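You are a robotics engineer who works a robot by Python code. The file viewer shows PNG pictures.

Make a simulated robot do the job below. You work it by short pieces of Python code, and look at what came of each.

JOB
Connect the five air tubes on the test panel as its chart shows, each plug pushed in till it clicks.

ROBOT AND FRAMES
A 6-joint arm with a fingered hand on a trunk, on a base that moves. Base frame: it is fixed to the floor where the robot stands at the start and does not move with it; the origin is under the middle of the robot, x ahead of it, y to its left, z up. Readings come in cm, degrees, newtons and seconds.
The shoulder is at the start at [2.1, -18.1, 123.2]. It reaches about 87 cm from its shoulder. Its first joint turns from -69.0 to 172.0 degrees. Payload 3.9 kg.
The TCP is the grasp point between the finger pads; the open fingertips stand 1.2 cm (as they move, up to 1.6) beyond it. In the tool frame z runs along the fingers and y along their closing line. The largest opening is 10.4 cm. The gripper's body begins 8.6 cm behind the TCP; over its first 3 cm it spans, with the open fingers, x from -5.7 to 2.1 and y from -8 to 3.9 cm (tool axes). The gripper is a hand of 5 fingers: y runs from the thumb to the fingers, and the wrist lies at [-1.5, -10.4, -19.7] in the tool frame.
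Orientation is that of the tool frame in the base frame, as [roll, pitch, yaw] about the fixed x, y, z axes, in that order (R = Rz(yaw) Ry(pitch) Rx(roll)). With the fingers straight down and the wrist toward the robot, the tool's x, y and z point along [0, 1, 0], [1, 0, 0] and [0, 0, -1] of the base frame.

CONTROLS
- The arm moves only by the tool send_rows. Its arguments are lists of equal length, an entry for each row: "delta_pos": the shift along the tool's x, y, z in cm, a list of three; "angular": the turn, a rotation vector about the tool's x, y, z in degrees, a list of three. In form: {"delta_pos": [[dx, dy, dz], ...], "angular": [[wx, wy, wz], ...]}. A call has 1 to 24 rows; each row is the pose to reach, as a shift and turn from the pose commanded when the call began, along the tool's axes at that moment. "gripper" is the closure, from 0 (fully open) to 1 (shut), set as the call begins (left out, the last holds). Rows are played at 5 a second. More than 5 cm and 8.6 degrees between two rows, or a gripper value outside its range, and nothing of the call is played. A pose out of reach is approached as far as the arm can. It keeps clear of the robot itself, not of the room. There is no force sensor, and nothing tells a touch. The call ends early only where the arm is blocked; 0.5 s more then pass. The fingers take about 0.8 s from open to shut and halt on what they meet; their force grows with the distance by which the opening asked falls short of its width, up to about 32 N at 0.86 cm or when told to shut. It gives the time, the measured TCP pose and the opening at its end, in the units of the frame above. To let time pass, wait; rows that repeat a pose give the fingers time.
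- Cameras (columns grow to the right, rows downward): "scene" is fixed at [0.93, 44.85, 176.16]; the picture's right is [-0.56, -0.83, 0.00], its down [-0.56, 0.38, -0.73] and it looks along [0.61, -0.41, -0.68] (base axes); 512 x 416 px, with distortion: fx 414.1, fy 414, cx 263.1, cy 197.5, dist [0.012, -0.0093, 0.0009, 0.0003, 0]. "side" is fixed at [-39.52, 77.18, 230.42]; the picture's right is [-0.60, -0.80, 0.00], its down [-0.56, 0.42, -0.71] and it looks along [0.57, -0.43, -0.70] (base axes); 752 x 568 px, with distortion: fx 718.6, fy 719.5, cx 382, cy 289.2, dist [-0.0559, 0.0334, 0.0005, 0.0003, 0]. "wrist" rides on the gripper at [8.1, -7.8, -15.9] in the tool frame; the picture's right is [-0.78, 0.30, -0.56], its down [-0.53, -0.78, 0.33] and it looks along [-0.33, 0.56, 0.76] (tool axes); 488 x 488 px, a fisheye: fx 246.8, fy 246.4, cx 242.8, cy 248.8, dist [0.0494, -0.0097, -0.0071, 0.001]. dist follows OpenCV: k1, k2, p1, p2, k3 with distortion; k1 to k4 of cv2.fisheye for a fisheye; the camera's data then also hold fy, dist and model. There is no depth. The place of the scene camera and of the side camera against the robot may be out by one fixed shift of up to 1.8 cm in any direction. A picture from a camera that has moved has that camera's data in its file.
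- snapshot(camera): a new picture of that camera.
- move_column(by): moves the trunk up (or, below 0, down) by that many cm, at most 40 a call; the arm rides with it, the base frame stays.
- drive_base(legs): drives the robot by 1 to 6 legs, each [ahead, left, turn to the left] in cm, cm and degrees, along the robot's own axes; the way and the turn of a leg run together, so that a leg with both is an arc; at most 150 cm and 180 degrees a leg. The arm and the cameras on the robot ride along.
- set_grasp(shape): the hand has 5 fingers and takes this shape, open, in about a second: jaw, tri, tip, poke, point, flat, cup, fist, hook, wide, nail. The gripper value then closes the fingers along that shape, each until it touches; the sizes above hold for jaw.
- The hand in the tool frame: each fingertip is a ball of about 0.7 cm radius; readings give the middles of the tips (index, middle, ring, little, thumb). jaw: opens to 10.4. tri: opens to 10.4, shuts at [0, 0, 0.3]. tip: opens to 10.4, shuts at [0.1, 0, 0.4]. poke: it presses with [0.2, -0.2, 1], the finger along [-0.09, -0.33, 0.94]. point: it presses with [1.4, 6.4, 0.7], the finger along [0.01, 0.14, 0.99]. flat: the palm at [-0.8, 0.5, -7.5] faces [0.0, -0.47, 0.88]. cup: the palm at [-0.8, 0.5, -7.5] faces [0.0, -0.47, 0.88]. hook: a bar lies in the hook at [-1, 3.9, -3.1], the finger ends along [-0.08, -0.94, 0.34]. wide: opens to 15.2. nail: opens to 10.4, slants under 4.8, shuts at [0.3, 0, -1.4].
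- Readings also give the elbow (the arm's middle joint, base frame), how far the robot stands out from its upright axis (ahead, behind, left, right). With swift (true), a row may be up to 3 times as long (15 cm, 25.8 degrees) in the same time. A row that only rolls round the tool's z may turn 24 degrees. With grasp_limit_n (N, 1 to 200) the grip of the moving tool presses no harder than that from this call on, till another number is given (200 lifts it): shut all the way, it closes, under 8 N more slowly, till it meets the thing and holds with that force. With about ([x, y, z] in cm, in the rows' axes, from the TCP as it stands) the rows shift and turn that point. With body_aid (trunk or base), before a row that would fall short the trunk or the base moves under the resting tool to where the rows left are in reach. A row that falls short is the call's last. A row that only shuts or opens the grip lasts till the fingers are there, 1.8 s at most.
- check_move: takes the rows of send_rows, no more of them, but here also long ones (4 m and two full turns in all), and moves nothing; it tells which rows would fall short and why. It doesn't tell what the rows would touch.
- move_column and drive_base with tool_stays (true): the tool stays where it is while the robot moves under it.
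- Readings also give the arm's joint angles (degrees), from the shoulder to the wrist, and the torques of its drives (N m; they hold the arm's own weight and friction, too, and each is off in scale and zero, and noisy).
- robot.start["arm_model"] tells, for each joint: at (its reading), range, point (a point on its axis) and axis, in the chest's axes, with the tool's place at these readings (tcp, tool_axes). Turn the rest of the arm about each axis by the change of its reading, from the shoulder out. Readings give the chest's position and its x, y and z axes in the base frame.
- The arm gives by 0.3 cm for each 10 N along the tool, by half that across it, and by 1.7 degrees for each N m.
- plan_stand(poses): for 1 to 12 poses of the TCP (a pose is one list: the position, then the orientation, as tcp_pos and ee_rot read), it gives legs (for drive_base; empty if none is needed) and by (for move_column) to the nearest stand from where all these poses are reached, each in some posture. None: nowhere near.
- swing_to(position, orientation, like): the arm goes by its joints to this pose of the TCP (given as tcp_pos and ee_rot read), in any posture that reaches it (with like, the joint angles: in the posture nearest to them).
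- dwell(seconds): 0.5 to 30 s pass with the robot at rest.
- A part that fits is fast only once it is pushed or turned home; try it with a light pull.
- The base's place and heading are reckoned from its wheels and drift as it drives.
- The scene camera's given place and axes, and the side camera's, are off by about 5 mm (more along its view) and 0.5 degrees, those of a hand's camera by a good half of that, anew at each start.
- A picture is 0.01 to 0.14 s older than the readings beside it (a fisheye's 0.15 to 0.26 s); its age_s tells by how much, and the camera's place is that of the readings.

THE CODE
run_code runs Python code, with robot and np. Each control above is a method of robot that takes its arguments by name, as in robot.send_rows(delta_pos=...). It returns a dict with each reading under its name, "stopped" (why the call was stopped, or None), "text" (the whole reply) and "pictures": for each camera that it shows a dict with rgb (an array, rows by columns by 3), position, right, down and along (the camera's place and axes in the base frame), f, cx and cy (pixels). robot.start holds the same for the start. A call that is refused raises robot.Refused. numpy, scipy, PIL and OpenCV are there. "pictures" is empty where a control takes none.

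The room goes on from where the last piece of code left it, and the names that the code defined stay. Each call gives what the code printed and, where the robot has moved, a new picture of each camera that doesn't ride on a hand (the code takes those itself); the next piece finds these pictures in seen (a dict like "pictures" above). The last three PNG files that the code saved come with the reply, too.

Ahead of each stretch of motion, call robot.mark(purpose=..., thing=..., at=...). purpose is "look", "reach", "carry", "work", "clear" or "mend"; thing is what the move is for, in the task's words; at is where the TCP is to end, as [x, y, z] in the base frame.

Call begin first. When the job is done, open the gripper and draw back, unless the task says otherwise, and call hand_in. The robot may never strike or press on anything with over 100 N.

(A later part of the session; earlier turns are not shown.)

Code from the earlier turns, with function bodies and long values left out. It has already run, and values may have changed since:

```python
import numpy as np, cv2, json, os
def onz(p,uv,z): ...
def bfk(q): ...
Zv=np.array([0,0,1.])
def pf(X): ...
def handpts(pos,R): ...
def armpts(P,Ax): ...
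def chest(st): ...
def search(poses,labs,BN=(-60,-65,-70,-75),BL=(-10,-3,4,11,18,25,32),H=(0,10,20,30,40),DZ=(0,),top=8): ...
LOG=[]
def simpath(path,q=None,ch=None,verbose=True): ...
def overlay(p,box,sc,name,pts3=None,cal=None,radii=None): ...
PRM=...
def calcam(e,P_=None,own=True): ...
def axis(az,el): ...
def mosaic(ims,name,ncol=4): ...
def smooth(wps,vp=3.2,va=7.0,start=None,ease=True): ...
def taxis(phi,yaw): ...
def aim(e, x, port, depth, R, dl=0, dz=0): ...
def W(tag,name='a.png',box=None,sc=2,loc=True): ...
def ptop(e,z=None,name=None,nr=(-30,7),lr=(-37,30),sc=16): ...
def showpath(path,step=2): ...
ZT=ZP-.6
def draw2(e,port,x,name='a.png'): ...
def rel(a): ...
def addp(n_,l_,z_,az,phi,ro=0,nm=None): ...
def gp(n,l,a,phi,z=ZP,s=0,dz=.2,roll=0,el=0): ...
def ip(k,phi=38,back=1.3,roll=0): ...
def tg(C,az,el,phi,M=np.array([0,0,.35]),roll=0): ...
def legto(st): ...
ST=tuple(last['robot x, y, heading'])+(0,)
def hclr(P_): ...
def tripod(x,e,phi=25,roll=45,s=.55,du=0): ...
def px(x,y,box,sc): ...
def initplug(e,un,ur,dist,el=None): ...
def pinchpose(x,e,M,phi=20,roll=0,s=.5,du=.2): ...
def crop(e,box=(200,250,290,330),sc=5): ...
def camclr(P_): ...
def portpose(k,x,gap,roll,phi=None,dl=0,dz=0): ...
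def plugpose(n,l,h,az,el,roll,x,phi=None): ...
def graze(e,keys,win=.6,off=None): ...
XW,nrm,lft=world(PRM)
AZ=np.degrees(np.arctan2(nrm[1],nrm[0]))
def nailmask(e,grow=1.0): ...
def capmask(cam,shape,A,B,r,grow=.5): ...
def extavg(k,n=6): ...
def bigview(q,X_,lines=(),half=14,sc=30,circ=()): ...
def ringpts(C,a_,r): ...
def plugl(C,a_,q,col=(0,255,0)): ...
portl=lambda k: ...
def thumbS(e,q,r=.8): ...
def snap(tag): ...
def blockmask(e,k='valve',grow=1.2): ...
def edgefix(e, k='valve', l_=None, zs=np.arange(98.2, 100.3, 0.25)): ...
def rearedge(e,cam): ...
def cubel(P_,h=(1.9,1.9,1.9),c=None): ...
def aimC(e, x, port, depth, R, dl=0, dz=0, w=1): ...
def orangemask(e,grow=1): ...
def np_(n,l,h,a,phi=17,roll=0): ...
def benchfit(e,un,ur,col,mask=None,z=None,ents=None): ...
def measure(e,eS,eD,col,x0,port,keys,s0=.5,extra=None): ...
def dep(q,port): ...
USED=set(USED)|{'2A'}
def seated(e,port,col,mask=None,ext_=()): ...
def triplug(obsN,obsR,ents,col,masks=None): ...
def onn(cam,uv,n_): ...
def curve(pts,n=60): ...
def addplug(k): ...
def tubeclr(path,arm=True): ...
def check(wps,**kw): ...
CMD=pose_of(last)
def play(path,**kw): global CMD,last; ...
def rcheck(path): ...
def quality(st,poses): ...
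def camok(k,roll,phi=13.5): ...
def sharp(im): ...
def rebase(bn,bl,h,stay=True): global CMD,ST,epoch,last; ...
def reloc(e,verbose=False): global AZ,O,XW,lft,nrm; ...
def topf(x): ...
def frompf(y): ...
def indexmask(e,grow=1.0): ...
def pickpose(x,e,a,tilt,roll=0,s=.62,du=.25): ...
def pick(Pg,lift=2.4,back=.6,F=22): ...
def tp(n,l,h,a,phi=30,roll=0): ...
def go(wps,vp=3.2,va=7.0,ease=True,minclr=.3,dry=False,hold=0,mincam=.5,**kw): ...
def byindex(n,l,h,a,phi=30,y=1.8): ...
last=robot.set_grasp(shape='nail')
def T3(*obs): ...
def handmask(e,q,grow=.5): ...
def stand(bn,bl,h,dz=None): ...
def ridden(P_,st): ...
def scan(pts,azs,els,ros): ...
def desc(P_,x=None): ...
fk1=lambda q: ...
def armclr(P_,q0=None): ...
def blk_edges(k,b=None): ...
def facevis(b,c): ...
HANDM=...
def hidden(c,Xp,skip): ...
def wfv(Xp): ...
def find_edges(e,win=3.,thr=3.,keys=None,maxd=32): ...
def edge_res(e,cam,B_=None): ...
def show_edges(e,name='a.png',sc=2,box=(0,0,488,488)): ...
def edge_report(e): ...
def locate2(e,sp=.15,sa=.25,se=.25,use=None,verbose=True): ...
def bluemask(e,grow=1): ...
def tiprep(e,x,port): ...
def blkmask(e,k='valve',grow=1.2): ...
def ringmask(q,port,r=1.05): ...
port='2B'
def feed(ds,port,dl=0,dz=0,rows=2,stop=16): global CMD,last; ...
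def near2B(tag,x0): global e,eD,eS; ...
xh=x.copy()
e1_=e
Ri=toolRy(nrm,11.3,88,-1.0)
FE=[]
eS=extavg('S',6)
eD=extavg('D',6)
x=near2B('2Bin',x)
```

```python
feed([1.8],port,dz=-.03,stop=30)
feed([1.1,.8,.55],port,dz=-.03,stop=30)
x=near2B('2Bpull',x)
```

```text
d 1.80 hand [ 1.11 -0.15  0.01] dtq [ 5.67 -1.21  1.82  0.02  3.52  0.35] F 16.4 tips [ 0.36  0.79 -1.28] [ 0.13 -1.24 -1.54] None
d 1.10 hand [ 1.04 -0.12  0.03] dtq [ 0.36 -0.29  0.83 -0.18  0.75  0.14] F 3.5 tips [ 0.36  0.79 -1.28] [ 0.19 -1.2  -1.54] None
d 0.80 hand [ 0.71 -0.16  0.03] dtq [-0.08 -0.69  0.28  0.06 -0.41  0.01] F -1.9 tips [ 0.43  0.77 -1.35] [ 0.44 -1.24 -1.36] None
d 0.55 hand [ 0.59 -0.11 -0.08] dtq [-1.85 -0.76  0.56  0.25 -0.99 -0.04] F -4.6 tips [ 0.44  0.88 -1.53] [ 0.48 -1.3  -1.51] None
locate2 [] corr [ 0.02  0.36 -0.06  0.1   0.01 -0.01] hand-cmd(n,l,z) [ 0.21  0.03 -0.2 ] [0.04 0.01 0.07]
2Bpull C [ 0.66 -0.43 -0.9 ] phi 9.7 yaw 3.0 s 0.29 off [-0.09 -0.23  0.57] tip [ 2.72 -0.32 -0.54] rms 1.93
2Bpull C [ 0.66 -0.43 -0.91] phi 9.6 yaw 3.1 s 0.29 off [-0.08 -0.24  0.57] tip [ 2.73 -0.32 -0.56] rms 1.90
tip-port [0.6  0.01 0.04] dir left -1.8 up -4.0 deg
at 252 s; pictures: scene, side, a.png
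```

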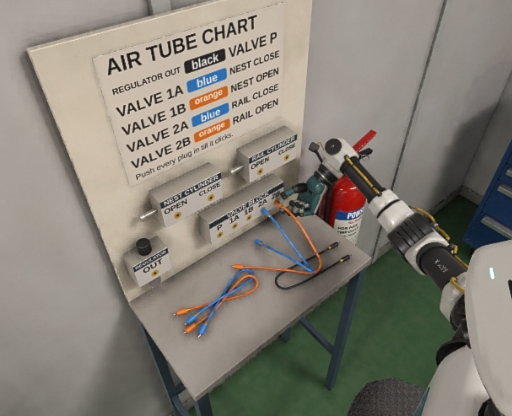

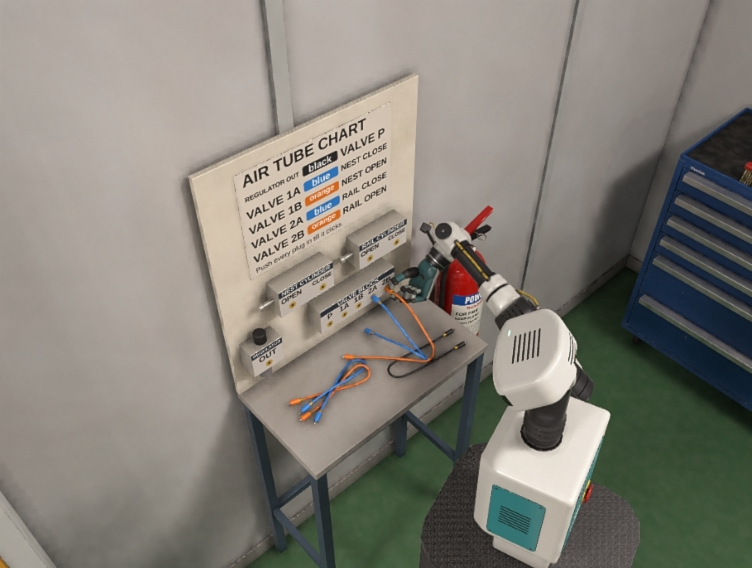

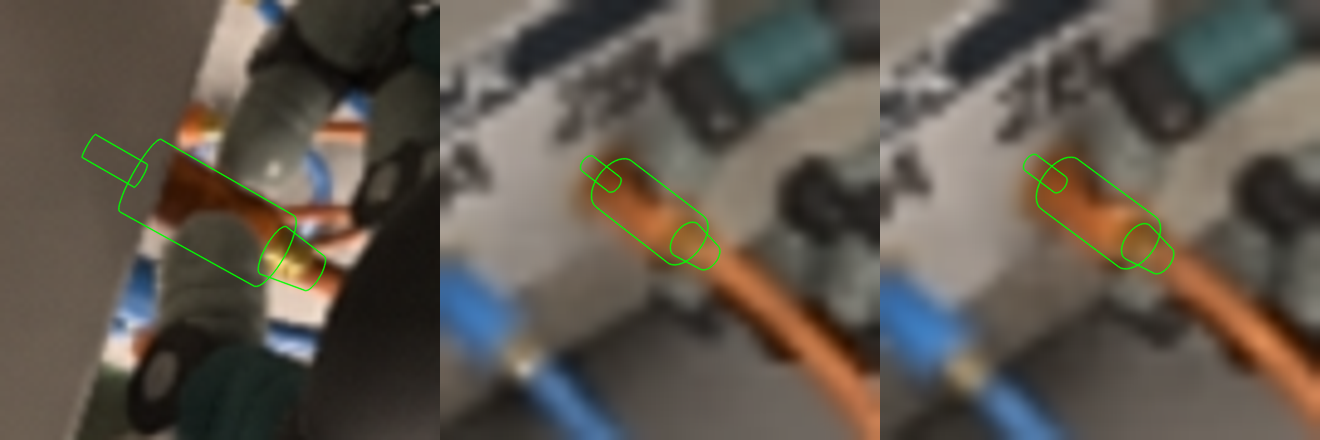

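```python
XN=np.array([.84,-.2,-1.1,12,-1.])
G1=np_(-2.0,-11.8,1.48,12,19,-8); G2=np_(-4.6,-2.3,.9,40,18)
poses=[G1,G2]+[portpose('RC',XN,g,r_) for r_ in (45,60) for g in (3,-1)]+[portpose('RO',XN,g,r_) for r_ in (35,45) for g in (3,-1)]
labs=['b1','o2','RC45a','RC45','RC60a','RC60','RO35a','RO35','RO45a','RO45']
print([(k,r_,camok(k,r_,11)) for k in ('RC','RO') for r_ in (30,45,60,75)])
out=search(poses,labs,BN=(-62,-66,-70),BL=(6,12,18,24,30),H=(0,10,20,30),DZ=(0,10),top=14)
```

```text
[('RC', 30, ('panel', np.float64(-0.91))), ('RC', 45, ('panel', np.float64(-0.91))), ('RC', 60, ('panel', np.float64(0.03))), ('RC', 75, ('wall', np.float64(2.54))), ('RO', 30, ('panel', np.float64(-0.91))), ('RO', 45, ('panel', np.float64(-0.91))), ('RO', 60, ('panel', np.float64(-0.91))), ('RO', 75, ('panel', np.float64(-0.91)))]
9.6 3.2 (-70, 18, 30, 10) [0, 2] ['RC60:4', 'RO35a:5', 'RO35:3', 'RO45:7']
9.2 -0.2 (-62, 24, 20, 10) [25, 11] ['RC45:8', 'RC60:7', 'RO35a:5', 'RO35:-0', 'RO45:4']
8.6 -50.0 (-62, 30, 20, 10) [25, 16] ['RC45:8', 'RC60a:6', 'RC60:-50', 'RO35:5', 'RO45:7']
7.8 -50.0 (-70, 12, 30, 10) [0, 1] ['RO35a:-50', 'RO35:-1', 'RO45a:7', 'RO45:3']
7.0 -50.0 (-70, 24, 30, 10) [1, 4] ['RC45:-50', 'RC60a:0', 'RC60:-50', 'RO35:8']
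6.0 -50.0 (-66, 24, 20, 10) [15, 6] ['RC45a:8', 'RC60a:7', 'RC60:-50', 'RO35a:-0', 'RO35:2', 'RO45a:4', 'RO45:4']
5.7 -50.0 (-70, 6, 30, 10) [0, 0] ['RC45:5', 'RO35a:-50', 'RO35:-50', 'RO45a:-1', 'RO45:-0']
5.3 -50.0 (-70, 18, 10, 10) [0, 1] ['RC45:-50', 'RC60a:-50', 'RC60:-50', 'RO35a:2', 'RO45a:2']
5.3 -50.0 (-70, 18, 20, 10) [0, 2] ['RC45a:6', 'RC60a:7', 'RC60:-50', 'RO35a:-50', 'RO35:5', 'RO45a:0', 'RO45:5']
5.2 -50.0 (-66, 24, 30, 10) [15, 6] ['RC45a:-50', 'RC60a:5', 'RC60:0', 'RO35a:-50', 'RO45a:-50']
5.1 -50.0 (-66, 12, 30, 10) [0, 1] ['RC45a:-50', 'RC60a:-50', 'RO35a:3', 'RO35:-50', 'RO45:7']
5.1 -50.0 (-70, 30, 30, 10) [5, 5] ['RC45a:-50', 'RC45:-50', 'RC60a:-50', 'RC60:-50']
5.1 -50.0 (-62, 18, 20, 10) [10, 5] ['o2:1', 'RC45:6', 'RO35a:-50', 'RO35:-50', 'RO45a:6', 'RO45:-0']
5.1 -50.0 (-70, 24, 20, 10) [1, 4] ['RC45:-50', 'RC60a:-50', 'RC60:-50', 'RO35a:2', 'RO45a:4']
at 252 s; pictures: none, as the robot has not moved
```

```python
FING=np.array([[.26,-1.2,-1.47,.7],[.28,-2.2,-1.6,.75],[.3,-3.2,-1.75,.85],[.41,.8,-1.35,.7],[.36,2.2,-1.8,.75]])
def sight(P_,st,q=None,x=None,cams=None):
    x=XN if x is None else x
    if q is None: q=quality(st,[P_])[1][0]
    c,Rc=chest(st); p,R_,P,Ax=bfk(q[None]); ap,ar=armpts(P,Ax); hp,hr=handpts(P_[0][None],P_[1][None])
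    X=np.vstack([ap[0]@Rc.T+c,hp[0],P_[0]+FING[:,:3]@P_[1].T,[c+Rc@[3,0,27],c+Rc@[0,-8,-4],c+Rc@[0,8,-4],c+Rc@[0,-19,0]]]); r=np.r_[ar,hr,FING[:,3],13,13,13,8]
    out=[]
    for cam in (eS,eD):
        C_=calcam(cam)['position']
        for s_ in (1.1,-1.5):
            T_=P_[0]+P_[1]@(x[:3]+s_*taxis(*x[3:5])); d=(C_-T_)/np.linalg.norm(C_-T_); v=X-T_; t=v@d; D=np.linalg.norm(v-np.clip(t,0,None)[:,None]*d,axis=1)-r; out.append(round(float(D.min()),1))
    return out
print('2B',sight(CMD,ST))
for st_ in [(-70,18,30,10),(-70,24,30,10),(-68,18,20,10),(-68,20,30,10)]:
    st=stand(*st_); print(st_,'picks',quality(st,[G1,G2])[0].round(0))
    for k in ('RC','RO'):
        rs_=(-15,0,15,30,45,60,75,90); Ps=[portpose(k,XN,0,r_,15) for r_ in rs_]; sc,q=quality(st,Ps)
        print('  ',k,[(r_,round(s_),sight(P_,st,q_)) for r_,s_,P_,q_ in zip(rs_,sc,Ps,q) if s_>0])
```

```text
2B [0.6, 0.6, 0.7, 0.6]
(-70, 18, 30, 10) picks [28. 24.]
   RC [(-15, 14, [-2.6, -0.7, -3.1, -1.0]), (0, 10, [-1.8, -1.8, -1.1, -0.9]), (15, 9, [-2.0, -2.3, -2.3, -3.4]), (30, 12, [-0.3, 0.6, -0.2, 0.6]), (45, 13, [-0.5, 0.6, -0.7, 0.6]), (60, 10, [0.0, 0.6, -0.0, 0.6])]
   RO [(-15, 10, [-2.3, -0.4, -2.8, -0.8]), (0, 4, [-1.0, -0.2, -1.4, -0.1]), (15, 1, [-3.5, -3.5, -2.8, -4.2]), (30, 3, [-0.2, 0.6, -0.1, 0.6]), (45, 11, [-0.5, 0.6, -0.6, 0.6]), (60, 16, [-0.2, 0.6, -0.1, 0.6]), (75, 15, [0.3, 0.6, 0.3, 0.6]), (90, 12, [0.5, 0.7, 0.6, 0.7])]
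(-70, 24, 30, 10) picks [28. 37.]
   RC [(-15, 17, [-2.6, -0.7, -3.1, -1.0]), (0, 16, [-1.8, -1.7, -1.1, -0.8]), (15, 16, [-2.5, -2.3, -3.0, -3.5]), (30, 13, [-0.3, 0.6, -0.2, 0.6]), (45, 8, [-0.5, 0.6, -0.7, 0.6])]
   RO [(-15, 12, [-2.3, -0.4, -2.8, -0.8]), (0, 7, [-1.0, -0.3, -1.4, -0.1]), (15, 6, [-3.5, -3.4, -2.8, -4.1]), (30, 9, [-0.2, 0.6, -0.1, 0.6]), (45, 14, [-0.5, 0.6, -0.6, 0.6]), (60, 13, [-0.2, 0.6, -0.1, 0.6]), (75, 9, [0.3, 0.6, 0.3, 0.6])]
(-68, 18, 20, 10) picks [26. 11.]
   RC [(-15, 15, [-2.6, -0.7, -3.1, -1.0]), (0, 13, [-1.1, -0.7, -1.1, 0.0]), (15, 9, [-3.3, -2.5, -3.8, -3.5]), (30, 7, [-0.3, 0.6, -0.2, 0.6]), (45, 8, [-0.5, 0.6, -0.7, 0.6]), (60, 10, [0.0, 0.6, -0.0, 0.6])]
   RO [(-15, 14, [-2.3, -0.4, -2.8, -0.8]), (0, 8, [-1.0, 0.3, -1.4, -0.1]), (15, 3, [-4.5, -2.8, -3.8, -3.5]), (30, 0, [-0.2, 0.4, -0.1, -0.0]), (45, 3, [-0.5, 0.6, -0.6, 0.6]), (60, 8, [-0.2, 0.6, -0.1, 0.6]), (75, 13, [0.3, 0.6, 0.3, 0.6]), (90, 15, [0.5, 0.7, 0.6, 0.7])]
(-68, 20, 30, 10) picks [28. 29.]
   RC [(-15, 12, [-2.6, -0.7, -3.1, -1.0]), (0, 9, [-2.0, -2.3, -1.1, -1.3]), (15, 11, [-1.1, -1.7, -1.4, -2.6]), (30, 12, [-0.3, 0.6, -0.2, 0.6]), (45, 10, [-0.5, 0.6, -0.7, 0.6]), (60, 10, [0.0, 0.6, -0.0, 0.6]), (75, 0, [0.4, 0.6, 0.4, 0.6])]
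   RO [(-15, 7, [-2.3, -0.4, -2.8, -0.8]), (0, 1, [-1.0, -0.5, -1.4, -0.2]), (30, 6, [-0.2, 0.6, -0.1, 0.6]), (45, 14, [-0.5, 0.6, -0.6, 0.6]), (60, 12, [-0.2, 0.6, -0.1, 0.6]), (75, 13, [0.3, 0.6, 0.3, 0.6]), (90, 12, [0.5, 0.7, 0.6, 0.7])]
at 252 s; pictures: none, as the robot has not moved
```

```python
poses=[G1,G2]+[portpose('RC',XN,g,70,13) for g in (3,-1)]+[portpose('RO',XN,g,75,16) for g in (3,-1)]
labs=['b1','o2','RCa','RC','ROa','RO']
out=search(poses,labs,BN=(-64,-67,-70),BL=(12,15,18,21),H=(20,25,30,35),DZ=(0,5,10),top=14)
```

```text
13.8 10.7 (-70, 12, 25, 10) [0, 1] []
13.4 11.4 (-70, 12, 30, 10) [0, 1] []
13.1 8.5 (-67, 15, 25, 10) [0, 2] []
12.9 4.5 (-67, 12, 25, 10) [0, 1] ['o2:4']
12.9 7.0 (-67, 18, 25, 10) [1, 3] ['RC:7']
12.3 8.8 (-70, 12, 30, 5) [0, 1] []
12.3 6.1 (-70, 12, 20, 10) [0, 1] ['RC:6']
12.3 6.5 (-70, 15, 30, 10) [0, 1] ['RC:7']
12.2 6.0 (-64, 21, 20, 10) [13, 5] ['RC:6']
12.2 4.4 (-67, 18, 25, 5) [1, 3] ['RC:4']
12.2 5.0 (-67, 12, 20, 10) [0, 1] ['o2:5']
12.1 5.8 (-70, 12, 25, 5) [0, 1] ['RC:6']
12.1 6.2 (-67, 12, 25, 5) [0, 1] ['o2:6']
12.1 6.0 (-67, 15, 25, 5) [0, 3] ['RC:6']
at 252 s; pictures: none, as the robot has not moved
```

```python
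for dz in (0,4,7,10):
    st=ST[:3]+(dz,); sc,q=quality(st,poses); print(dz,sc.round(0)); print(q.round(0))
print(last['chest position'],chest(ST)[0]); print(robot.start.keys()); print(last['text'][:1500])
```

```text
0 [20. 11.  9.  1. 18. 10.]
[[  31.    6.    0.   71.  -41.  -85.   97.]
 [  25.   -0.    0.   87.  -29.  -80.   72.]
 [  41.   64.    0.   82.   89. -106.  124.]
 [  56.   52.    0.   67.   71. -114.  116.]
 [  36.   60.    0.   96.   90.  -97.  140.]
 [  48.   49.    0.   84.   78. -105.  133.]]
4 [21.  8. 15.  6. 20. 14.]
[[  30.    5.    0.   66.  -42.  -80.  102.]
 [  23.   -0.    0.   82.  -29.  -74.   75.]
 [  34.   64.    0.   82.   90. -100.  122.]
 [  50.   52.    0.   68.   73. -109.  114.]
 [  30.   60.    0.   96.   89.  -92.  137.]
 [  42.   49.    0.   84.   78. -101.  131.]]
7 [21.  7. 17. 10. 21. 17.]
[[  30.    5.    0.   60.  -43.  -76.  106.]
 [  22.   -0.    0.   78.  -30.  -69.   78.]
 [  30.   64.    0.   82.   90.  -96.  120.]
 [  46.   52.    0.   67.   73. -105.  112.]
 [  26.   59.    0.   96.   88.  -88.  135.]
 [  39.   49.    0.   84.   77.  -98.  129.]]
10 [21.  6. 18. 13. 22. 20.]
[[  30.    5.    0.   54.  -44.  -72.  110.]
 [  21.    0.    0.   72.  -31.  -64.   81.]
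 [  27.   63.    0.   81.   89.  -93.  118.]
 [  43.   52.    0.   66.   73. -102.  110.]
 [  24.   57.    0.   95.   86.  -86.  132.]
 [  36.   48.    0.   82.   76.  -95.  126.]]
[-3.81, 15.48, 123.42] [ -4.    15.74 123.26]
dict_keys(['stopped', 'text', 'clock', 'tcp_pos', 'ee_rot', 'finger_gap', 'shape', 'fingertips', 'joint angles', 'joint torques', 'elbow', 'trunk travel left (down, up)', 'robot x, y, heading', 'stands out', 'chest position', 'chest axes', 'pictures', 'arm_model'])
clock: 252.4
tcp_pos: [65.9, -3.39, 97.2]
ee_rot: [-92.2, 0.5, -5.3]
finger_gap: 0.59
shape: nail
fingertips: [[0.44, 0.88, -1.53], [-0.82, -0.33, -5.81], [-2.54, -0.58, -6.53], [-3.6, -0.54, -6.96], [0.48, -1.3, -1.51]]
joint angles: [40.3, 50.0, 0.0, 57.1, 89.3, -95.8, 103.8]
joint torques: [11.32, 11.25, 0.78, 5.57, 0.47, -0.99, 0.07]
elbow: [31.19, -15.78, 108.3]
joints allow a turn about the tool's z of: [10.0, -130.0]
trunk travel left (down, up): [-33.8, 11.9]
robot x, y, heading: [-2.55, 16.65, 24.4]
stands out: [55.2, 32.1, 28.6, 68.2]
chest position: [-3.81, 15.48, 123.42]
chest axes: [[0.9108, 0.4108, -0.0407], [-0.411, 0.9116, 0.0047], [0.039, 0.0125, 0.9992]]
at 252 s; pictures: none, as the robot has not moved
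```

```python
ew=[q for q in LOG if q['tag']=='2Bpre'][0]; eS=extavg('S',8); eD=extavg('D',8)
overlay(eS,(215,245,285,305),14,'a.png'); overlay(eD,(325,340,395,395),14,'b.png'); overlay(ew,(175,245,255,325),12,'c.png')
```

```text
at 252 s; pictures: a.png, b.png, c.png
```

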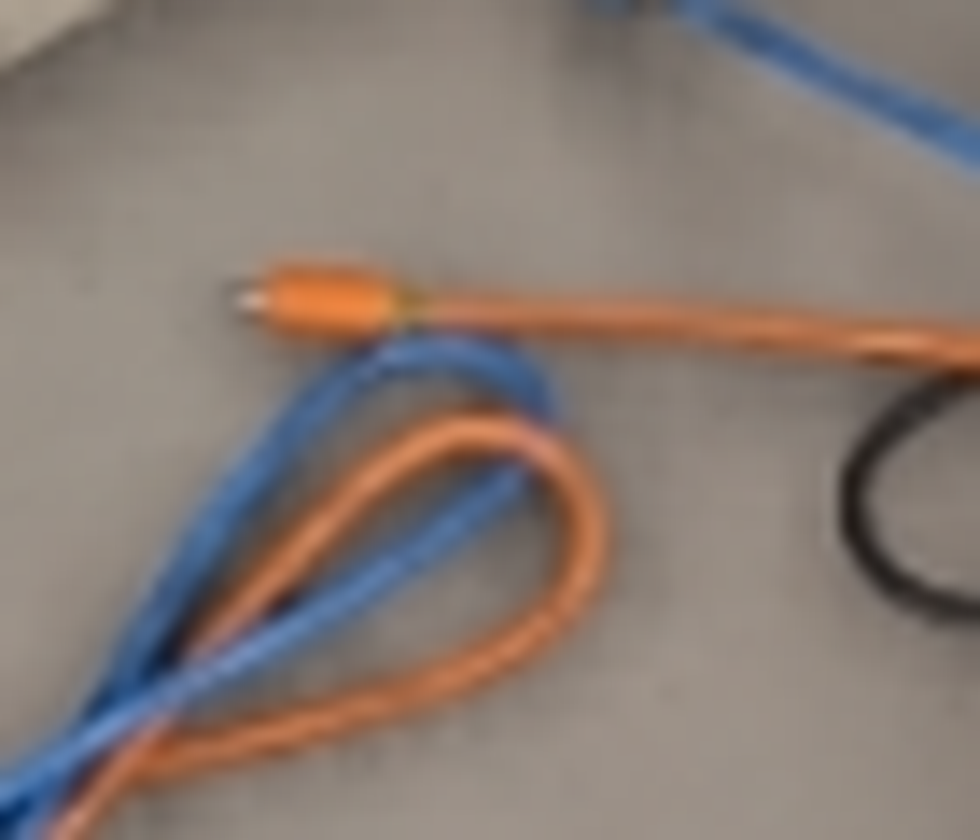

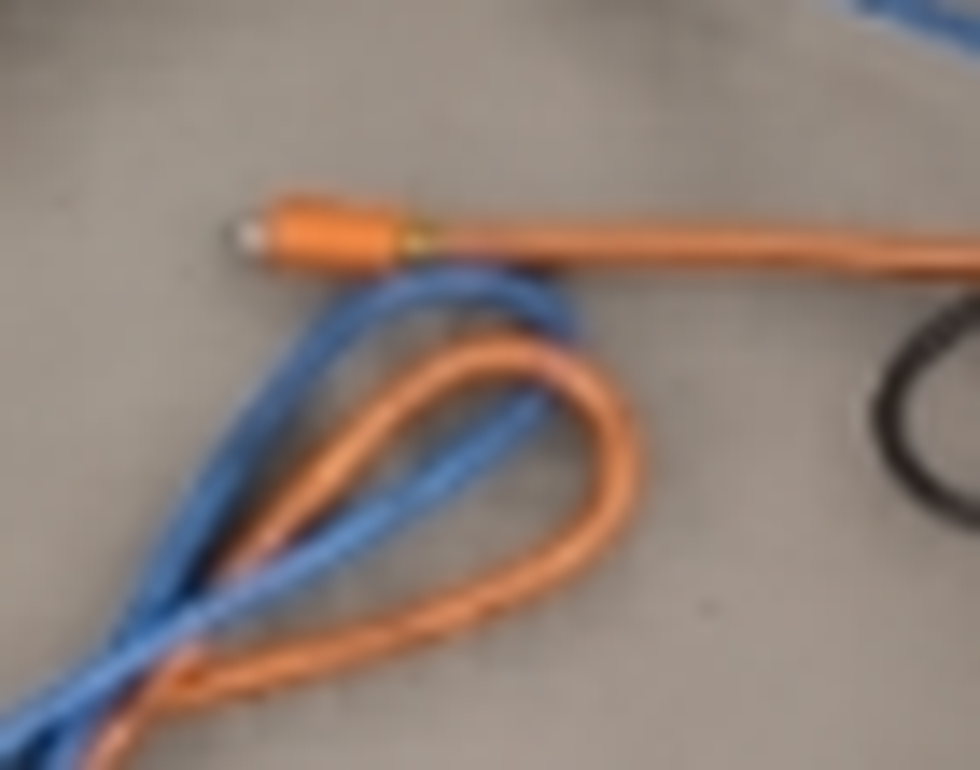

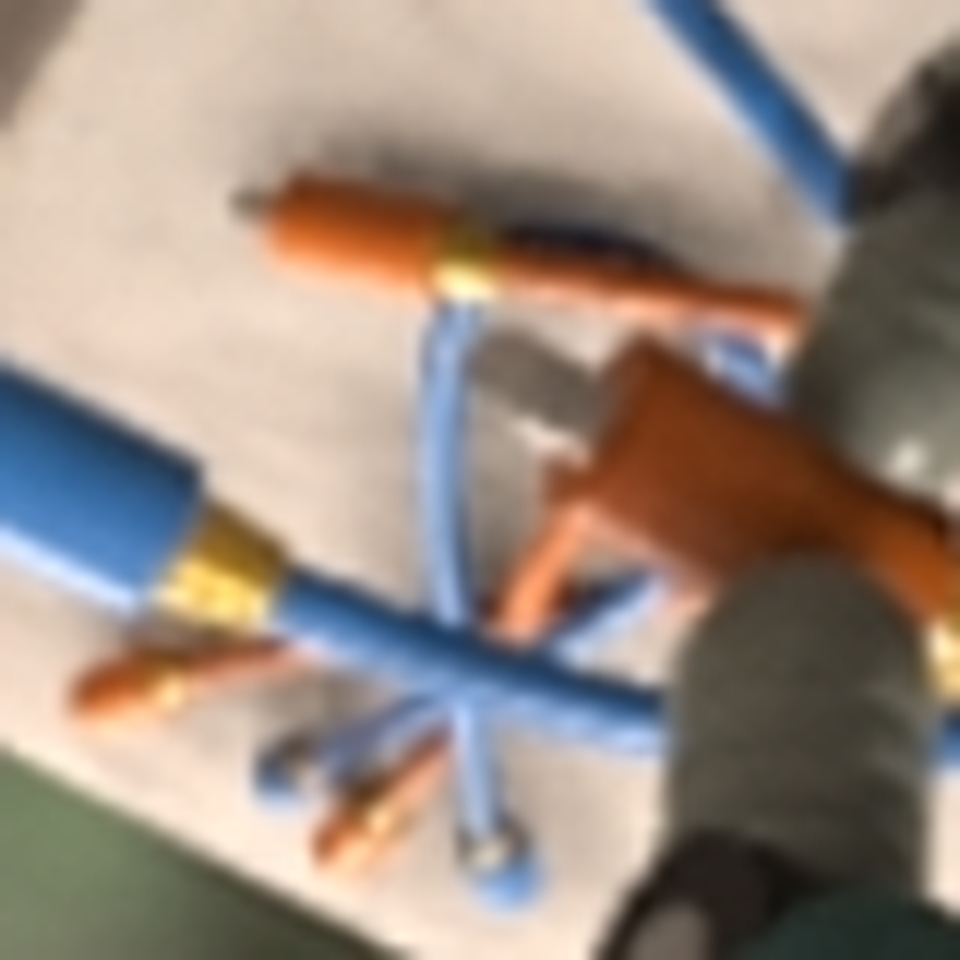

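```python
x2,ims=triplug([(eS,px(268,298,(215,245),14)),(eD,px(272,232,(325,340),14))],[(eS,px(392,303,(215,245),14)),(eD,px(400,238,(325,340),14))],[eS,eD],'o')
cS=calcam(eS)
for h_ in (.3,1.0):
    print(h_,[tuple((pf(np.ravel(onz(cS,px(*u,(215,245),14),ZT+h_)))[:2]).round(1)) for u in [(200,560),(260,460),(330,385),(390,355),(450,350),(510,365),(545,410)]])
print([tuple((pf(np.ravel(onz(cS,px(*u,(215,245),14),ZT+.8)))[:2]).round(1)) for u in [(330,300),(405,305),(600,320)]])
im=ptop(eS,nr=(-16,4),lr=(-14,10),sc=44,name='a.png')
```

```text
plug n,l,h [-4.43 -2.05  0.92] dir 55.3 el 11.4 len0 2.7
0.3 [(np.float64(-7.3), np.float64(3.1)), (np.float64(-6.2), np.float64(0.9)), (np.float64(-5.6), np.float64(-1.2)), (np.float64(-5.8), np.float64(-2.5)), (np.float64(-6.5), np.float64(-3.5)), (np.float64(-7.5), np.float64(-4.1)), (np.float64(-8.8), np.float64(-4.0))]
1.0 [(np.float64(-7.7), np.float64(3.4)), (np.float64(-6.6), np.float64(1.2)), (np.float64(-6.1), np.float64(-0.9)), (np.float64(-6.3), np.float64(-2.2)), (np.float64(-6.9), np.float64(-3.2)), (np.float64(-7.9), np.float64(-3.8)), (np.float64(-9.2), np.float64(-3.7))]
[(np.float64(-4.3), np.float64(-2.2)), (np.float64(-5.4), np.float64(-3.2)), (np.float64(-8.1), np.float64(-5.9))]
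at 252 s; pictures: a.png
```

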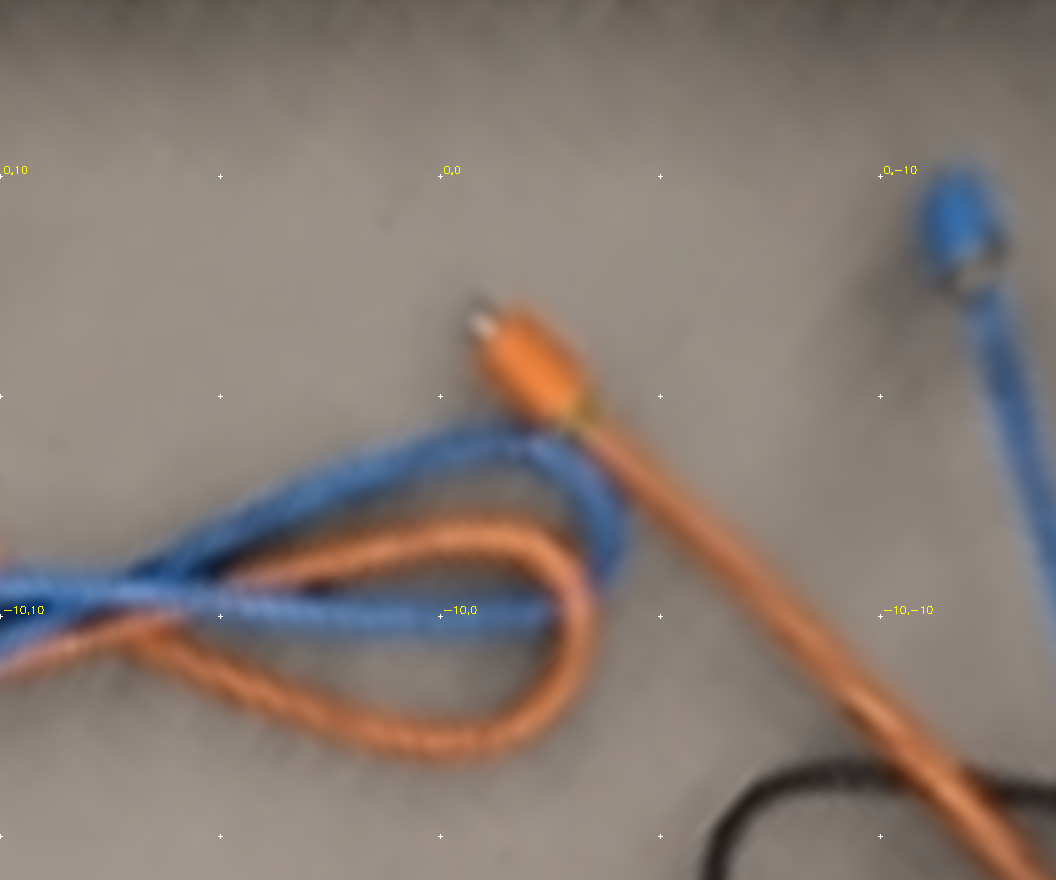

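```python
USED.add('2B'); addplug('2B')
TUBES={'b1up':curve([(-3.2,-14.4,11.2),(-8,-14.2,10.5),(-14,-13.6,8.5),(-19,-13,5.5)]),'b1lo':curve([(-3.6,-12.2,1.8),(-10,-12.5,4.5),(-17,-13,8)]),'o1up':curve([(-3.2,-19.2,11.2),(-9,-19.4,10.6),(-16,-17,7),(-22,-12,3)])}
Prel=aim(e1_,xh,'2B',.85,Ri,dz=-.03); p0,R0=Prel
w1=(p0-2.6*R0[:,2]-.4*nrm,R0)
wps=[w1,plugpose(-6,-21.5,18,0,8,66,XN),plugpose(-6,-14,21.5,8,14,35,XN),np_(-4.5,-3,16,30,22,6),np_(-3.2,-1.0,5.5,45,20,6)]
path=smooth(wps,2.8,7,start=Prel); rows,q=simpath(path); print(tubeclr(path),min((camclr(p_) for p_ in path),key=lambda c:c[1]),len(path)); showpath(path,3); rcheck(path)
```

```text
q_end [ 30.   2.  90. -18. -88.  66.] err 2.40 armclr 2.9 handclr -0.2 smin 3.3 maxstep 17 margin -1
{'b1up': (5.2, 16, 19), 'b1lo': (5.6, 19, 19), 'o1up': (1.2, 0, 14)} ('panel', np.float64(2.55)) 20
q_end [ 30.   2.  90. -18. -88.  66.] err 2.40 armclr 2.9 handclr -0.2 smin 3.3 maxstep 17 margin -1
0 [ -1.97 -18.93  97.4 ] [ 41.  50.  55.  89. -96. 103.] arm 2.9 hand 0.8 self 13.3 tool z [ 0.09  0.99 -0.04]
3 [ -4.71 -20.7  100.78] [ 26.  63.  80.  94. -87. 113.] arm 9.6 hand 3.3 self 14.1 tool z [ 0.13  0.97 -0.23]
6 [ -6.3  -18.39 104.34] [ 20.  68. 102.  79. -86. 127.] arm 10.5 hand 5.0 self 15.0 tool z [ 0.19  0.85 -0.5 ]
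9 [ -6.14 -13.74 105.93] [  35.   41.  110.   40. -116.  119.] arm 12.8 hand 5.2 self 14.5 tool z [ 0.24  0.65 -0.72]
12 [ -5.01  -7.29 103.01] [  40.   13.  103.   -7. -116.   86.] arm 11.1 hand 3.1 self 11.9 tool z [ 0.23  0.45 -0.86]
15 [-3.88 -2.36 97.97] [  36.    1.   96.  -25. -101.   71.] arm 11.0 hand 1.1 self 10.5 tool z [ 0.22  0.31 -0.93]
18 [-3.08 -0.99 90.83] [ 31.   2.  91. -19. -89.  67.] arm 9.1 hand -0.2 self 10.1 tool z [ 0.15  0.33 -0.93]
check: would fall short: row 11, 12, 13, 14, 15, 16 (row 11: joint 5 at its end (1 is at the shoulder); short by 2.0 cm and 6.0 degrees; another posture of the arm reaches the last pose; with body_aid the robot looks for a place from which the rows are in reach) | fingertips at the last pose, as now bent (ba
at 252 s; pictures: scene, side
```

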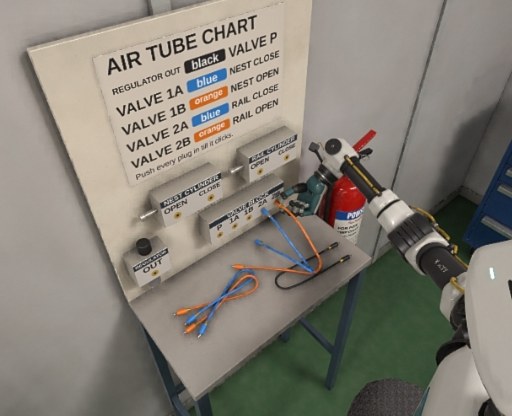

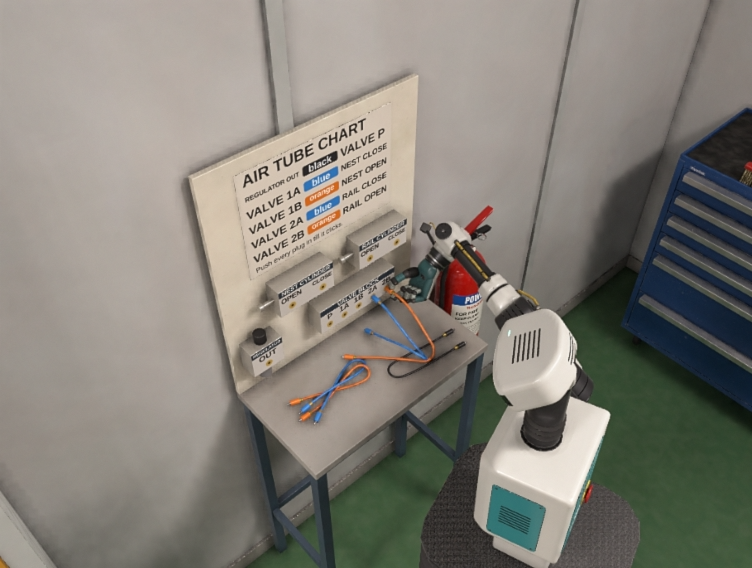

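```python
wps=[w1,plugpose(-6,-21.5,17.5,0,12,68,XN),plugpose(-6,-14,20.5,8,27,42,XN),np_(-6,-4,15,28,34,12),np_(-4.9,-2.6,5.2,45,21,6)]
path=smooth(wps,2.8,7,start=Prel); rows,q=simpath(path); print(tubeclr(path)); t=rcheck(path); assert 'every row' in t and rows[:,8].min()>.5
robot.mark(purpose='clear',thing='orange plug in VALVE 2B',at=[float(v) for v in w1[0]])
play([Prel]*2); play([Prel]*2,gripper=.76,grasp_limit_n=200)
go([w1],vp=1.4,ease=False,minclr=0)
e=snap('2Bafter'); eS=extavg('S',6); eD=extavg('D',6); e['rings']={}; PRM[f"p{e['i']}"]=PRM[f"p{e1_['i']}"].copy()
for win in (3,2): find_edges(e,win,keys=['valve']); locate2(e,use=('FR','RB','RT'),verbose=win==2)
ims=seated(e,'2B','o',blkmask(e)|bluemask(e)|HANDM,[eS,eD]); mosaic(ims,'b.png')
robot.mark(purpose='reach',thing='second plug of the orange tube',at=[float(v) for v in wps[-1][0]])
go(wps[1:],vp=2.8,hold=1,gripper=.78)
e=W('pre_o2'); eS=extavg('S',4); eD=extavg('D',4)
```

```text
q_end [ -58.  148.  107.   34.  -32. -170.] err 5.18 armclr 2.9 handclr 0.8 smin 0.8 maxstep 348 margin -3
{'b1up': (3.6, 15, 19), 'b1lo': (3.7, 18, 19), 'o1up': (1.2, 0, 14)}
check: every row is in reach | fingertips at the last pose, as now bent (base frame): [[62.1, 11.4, 91.2], [59.8, 9.7, 94.9], [58.6, 8.5, 95.0], [57.8, 7.5, 95.0], [60.6, 12.9, 91.4]]
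t 252.9 stop None tcp [65.92 -3.41 97.21] err(n,l,z) [-0.13 -0.37 -0.17] rot err [-0.05  0.1  -0.02] gap 0.53 tips [0.44, 0.87, -1.3] [0.48, -1.3, -1.51]
   q [41.5, 49.5, 0.0, 55.7, 88.3, -96.4, 103.2] tq [14.0, 10.64, 1.12, 5.68, 0.25, 0.41, 0.16]
t 254.3 stop None tcp [66.09 -3.3  97.17] err(n,l,z) [ 0.05 -0.28 -0.21] rot err [-0.04  0.2  -0.02] gap 2.62 tips [0.25, 2.03, -1.42] [0.31, -1.99, -1.41]
   q [41.8, 49.3, 0.0, 55.4, 88.1, -96.5, 103.2] tq [13.4, 11.76, 0.75, 5.53, 0.26, 0.04, 0.11]
q_end [ 43.  51.  52.  89. -98. 100.] err 0.00 armclr 2.9 handclr 1.2 smin 3.4 maxstep 2 margin 17
rows 2 cam ('panel', np.float64(3.22))
t 255.7 stop None tcp [65.33 -5.82 97.38] err(n,l,z) [-0.05 -0.16 -0.09] rot err [ 0.06  0.19 -0.02] gap 2.63 tips [0.25, 2.03, -1.42] [0.31, -1.99, -1.41]
   q [41.3, 51.9, 0.0, 53.3, 90.0, -97.7, 100.7] tq [12.52, 12.54, 0.85, 5.55, 0.33, 0.17, 0.16]
locate2 [] corr [ 0.04  0.21 -0.08  0.03  0.05  0.  ] hand-cmd(n,l,z) [-0.    0.05 -0.16] [ 0.08  0.24 -0.02]
2B nose-port (n,l,z) [-0.04 -0.02 -0.04] dir -1.4 el 3.9
q_end [ 27.   4.  95. -16. -89.  67.] err 0.00 armclr 3.7 handclr 1.4 smin 1.4 maxstep 18 margin 9
rows 19 cam ('wall', np.float64(4.17))
t 260.5 stop None tcp [61.47 12.19 89.83] err(n,l,z) [-0.   -0.23 -0.03] rot err [ 0.21 -0.09 -0.02] gap 2.25 tips [0.31, 1.83, -1.36] [0.35, -1.94, -1.54]
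   q [26.2, 4.3, 0.0, 95.7, -15.4, -88.4, 66.9] tq [14.34, 2.17, 0.92, 6.44, -0.97, 0.57, 0.13]
locate ['P', '1A', '1B'] res px 0.03 corr [-0.12  0.21 -0.07 -0.    0.08  0.03] hand-cmd(n,l,z) [-0.12 -0.01 -0.11] [ 0.21 -0.02  0.01]
at 261 s; pictures: scene, side, b.png, a.png
```

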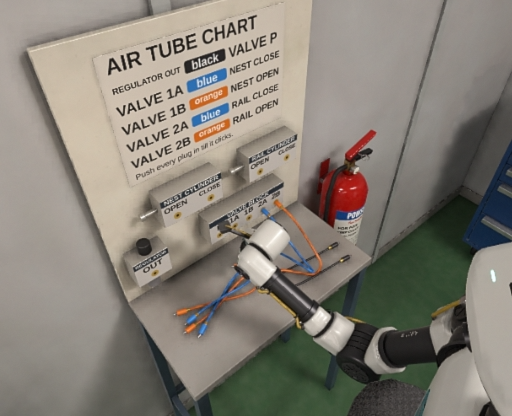

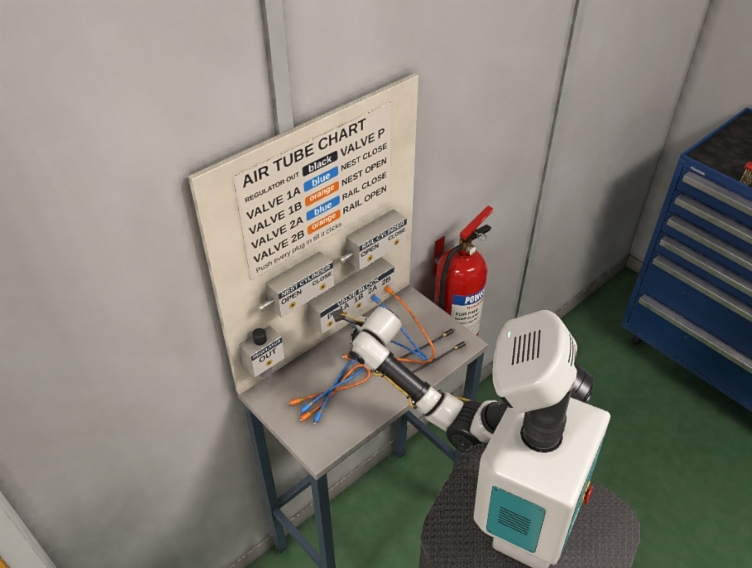

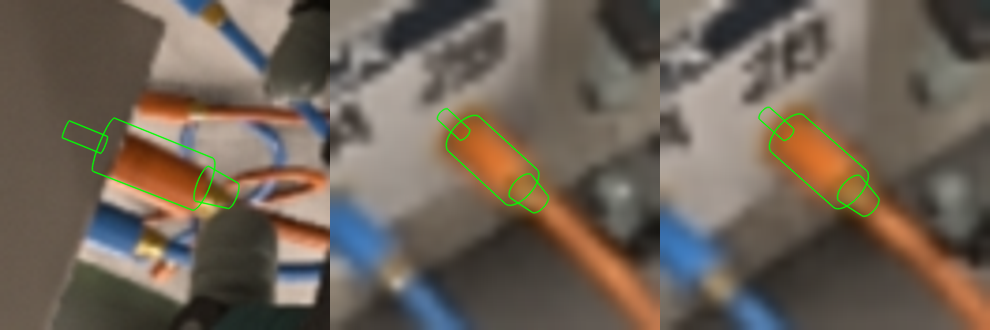

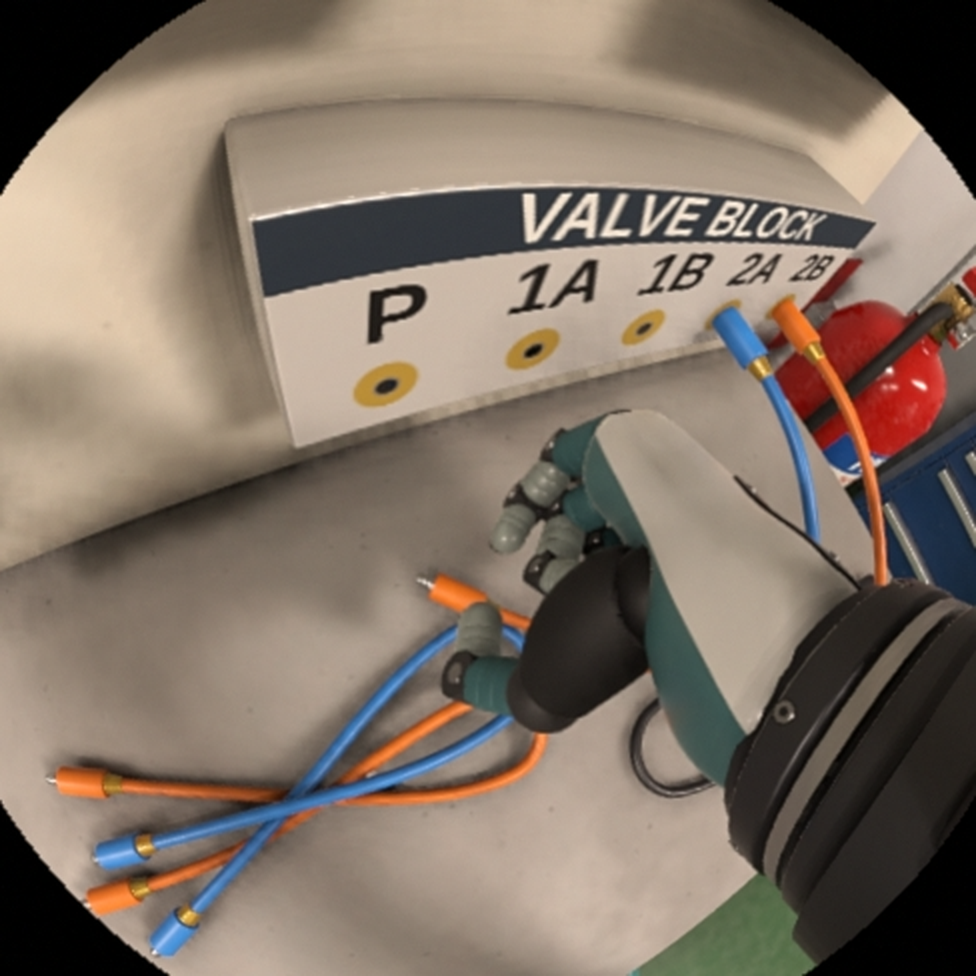

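```python
x,ims=benchfit(e,(436/2-.5,587/2-.5),(485/2-.5,606/2-.5),'o',mask=nailmask(e,1.2)|bluemask(e))
x_,ims2=triplug([(ew,px(275,212,(175,245),12)),(e,(436/2-.5,587/2-.5))],[(ew,px(440,250,(175,245),12)),(e,(485/2-.5,606/2-.5))],[e,[q for q in LOG if q['tag']=='2Bafter'][0]],'o',{e['tag']:nailmask(e,1.2)|bluemask(e)})
mosaic(ims+ims2,'a.png')
ce=calcam(e)
for h_ in (.3,1.0): print(h_,[tuple((pf(np.ravel(onz(ce,np.array(u)/2-.5,ZT+h_)))[:2]).round(1).tolist()) for u in [(330,762),(380,697),(430,650),(455,635),(515,637)]])
```

```text
plug n,l,h [-4.26 -2.19  0.62] dir 45.1 el 3.9
plug n,l,h [-4.28 -2.2   0.63] dir 43.8 el -0.5 len0 2.5
0.3 [(-8.8, 5.8), (-7.0, 2.8), (-6.0, -0.1), (-5.8, -1.4), (-7.0, -3.9)]
1.0 [(-8.8, 5.7), (-7.0, 2.8), (-6.0, 0.0), (-5.9, -1.3), (-7.0, -3.7)]
at 261 s; pictures: a.png
```

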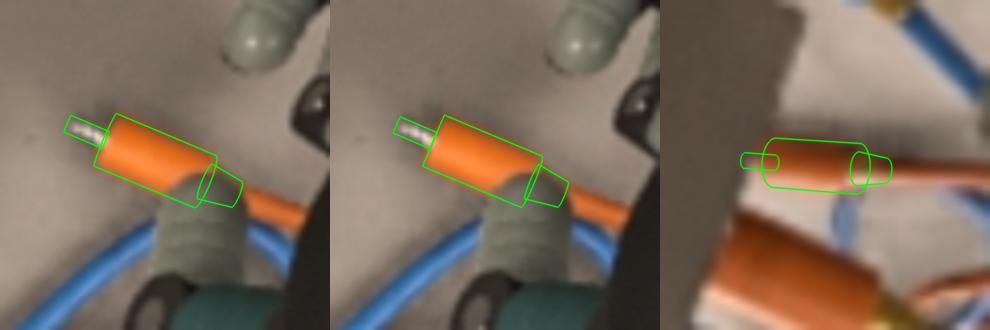

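```python
x=x_.copy(); x[3]=AZ+44.5; x[4]=0
Pg=pickpose(x,e,44.5,23,roll=3,s=.65); a_=axis(rel(44.5),0)
wps=[(Pg[0]+2.0*a_+1.9*Zv,Pg[1]),(Pg[0]+2.6*a_+.05*Zv,Pg[1]),(Pg[0]+1.5*a_,Pg[1]),Pg]
path=check(wps,vp=1.1); [hclr(w) for w in wps]
robot.mark(purpose='reach',thing='second plug of the orange tube',at=[float(v) for v in Pg[0]])
go(wps[:2],vp=1.3,minclr=-.1); ea=snap('o2a')
go(wps[2:],vp=.9,minclr=-.1,hold=1); e=W('o2b',box=(150,220,330,400),sc=5)
```

```text
q_end [ 22.   3.  91. -19. -78.  70.] err 0.00 armclr 6.9 handclr 0.6 smin 10.2 maxstep 3 margin 24
rows 10 cam ('valve', np.float64(5.83))
cam ('valve', np.float64(5.83)) tubes {'b1up': (3.9, 0, 8), 'b1lo': (2.3, 9, 19), 'o1up': (9.0, 0, 8)}
table 11 0.65 [-5.84  2.07 87.77]
table 11 0.6 [-6.63  1.3  87.72]
table 11 0.6 [-7.7   0.25 87.72]
q_end [ 26.   1.  86. -21. -76.  71.] err 0.00 armclr 6.8 handclr 0.6 smin 10.2 maxstep 4 margin 24
rows 6 cam ('valve', np.float64(5.7))
t 262.1 stop None tcp [63.49 14.18 85.71] err(n,l,z) [ 0.1  -0.3   0.03] rot err [0.17 0.19 0.19] gap 2.25 tips [0.31, 1.83, -1.36] [0.35, -1.94, -1.54]
   q [25.8, 1.4, 0.0, 86.3, -20.7, -76.4, 70.6] tq [13.77, 1.46, 0.64, 7.44, -1.19, 0.59, 0.15]
q_end [ 22.   3.  91. -19. -78.  70.] err 0.00 armclr 6.8 handclr 0.6 smin 10.2 maxstep 2 margin 24
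rows 6 cam ('valve', np.float64(5.76))
t 263.6 stop None tcp [61.77 12.13 85.71] err(n,l,z) [ 0.03 -0.34  0.08] rot err [0.17 0.19 0.19] gap 2.25 tips [0.31, 1.83, -1.36] [0.35, -1.94, -1.54]
   q [21.9, 3.3, 0.0, 92.1, -18.7, -78.2, 70.1] tq [13.5, 2.27, 0.68, 6.87, -1.12, 0.5, 0.07]
locate ['P', '1A', '1B'] res px 0.01 corr [-0.08  0.28 -0.08  0.    0.05  0.01] hand-cmd(n,l,z) [-0.04 -0.05 -0.01] [0.17 0.24 0.2 ]
at 264 s; pictures: scene, side, a.png
```

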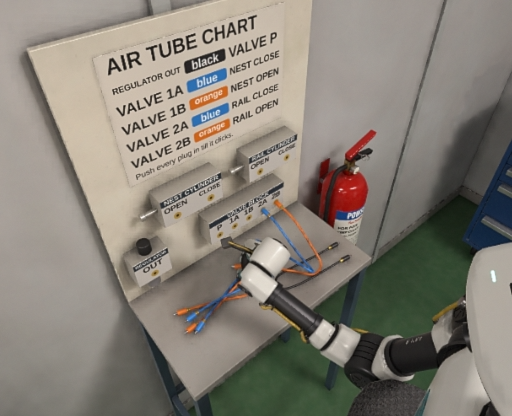

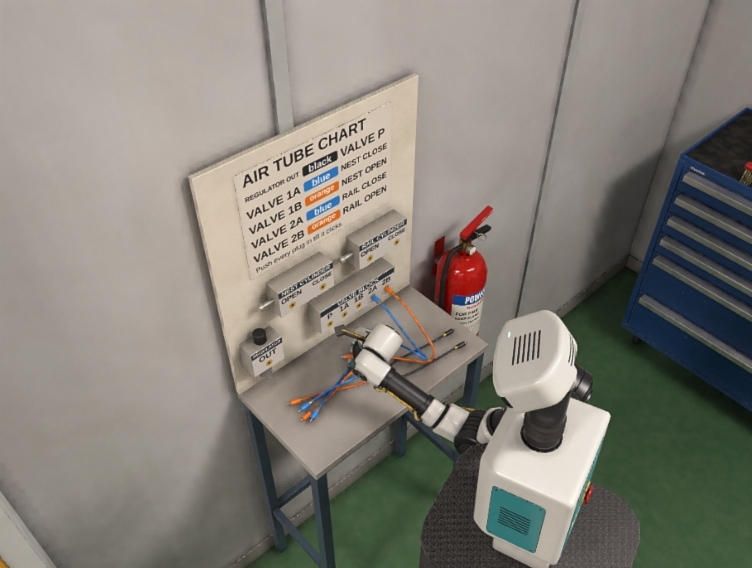

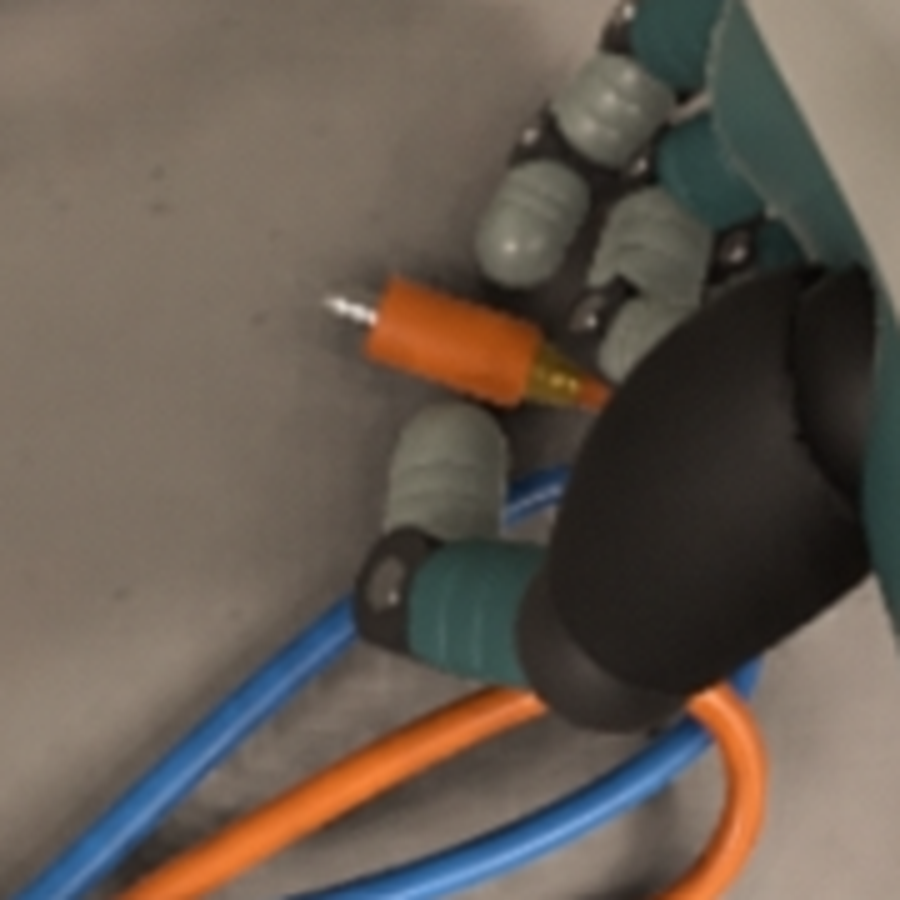

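```python
x,ims=benchfit(e,px(380,318,(150,220),5),px(530,365,(150,220),5),'o',mask=nailmask(e,1.2)|bluemask(e))
Pg2=pickpose(x,e,44.5,23,roll=3,s=.65); dv=Pg2[0]-CMD[0]; print('off',dv@a_,dv@np.cross(Zv,a_),dv[2])
if np.linalg.norm(dv[:2])<.3:
    play([CMD],gripper=1.0,grasp_limit_n=5); eb=snap('g5')
    p0,R0=CMD; up=lambda t:(p0+t*2.4*Zv-t*t*.6*nrm,R0)
    if np.linalg.norm(eb['tips'][0]-eb['tips'][4])>1.9:
        play([up(0),up(.3),up(.65),up(1),up(1),up(1)],gripper=1.0,grasp_limit_n=22); ed=snap('glift'); mosaic([crop(q) for q in (e,eb,ed)],'a.png')
```

```text
plug n,l,h [-4.3  -2.31  0.62] dir 45.7 el -0.5
off -0.11846503179845644 0.0195277865668872 -0.09676653552733683
t 265.2 stop None tcp [61.77 12.14 85.71] err(n,l,z) [ 0.03 -0.33  0.08] rot err [0.17 0.19 0.19] gap 0.71 tips [0.42, 0.95, -1.43] [0.25, -1.36, -1.56]
   q [21.9, 3.3, 0.0, 92.1, -18.7, -78.2, 70.1] tq [13.03, 1.37, 0.58, 6.88, -1.09, 0.48, 0.1]
t 266.6 stop None tcp [61.07 12.17 87.97] err(n,l,z) [-0.07 -0.23 -0.06] rot err [0.17 0.19 0.19] gap 0.45 tips [0.32, 0.9, -1.31] [0.25, -1.36, -1.56]
   q [22.5, 3.1, 0.0, 96.0, -18.7, -82.5, 68.5] tq [13.75, 2.08, 0.78, 6.8, -1.11, 0.56, 0.16]
at 267 s; pictures: scene, side, a.png
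```

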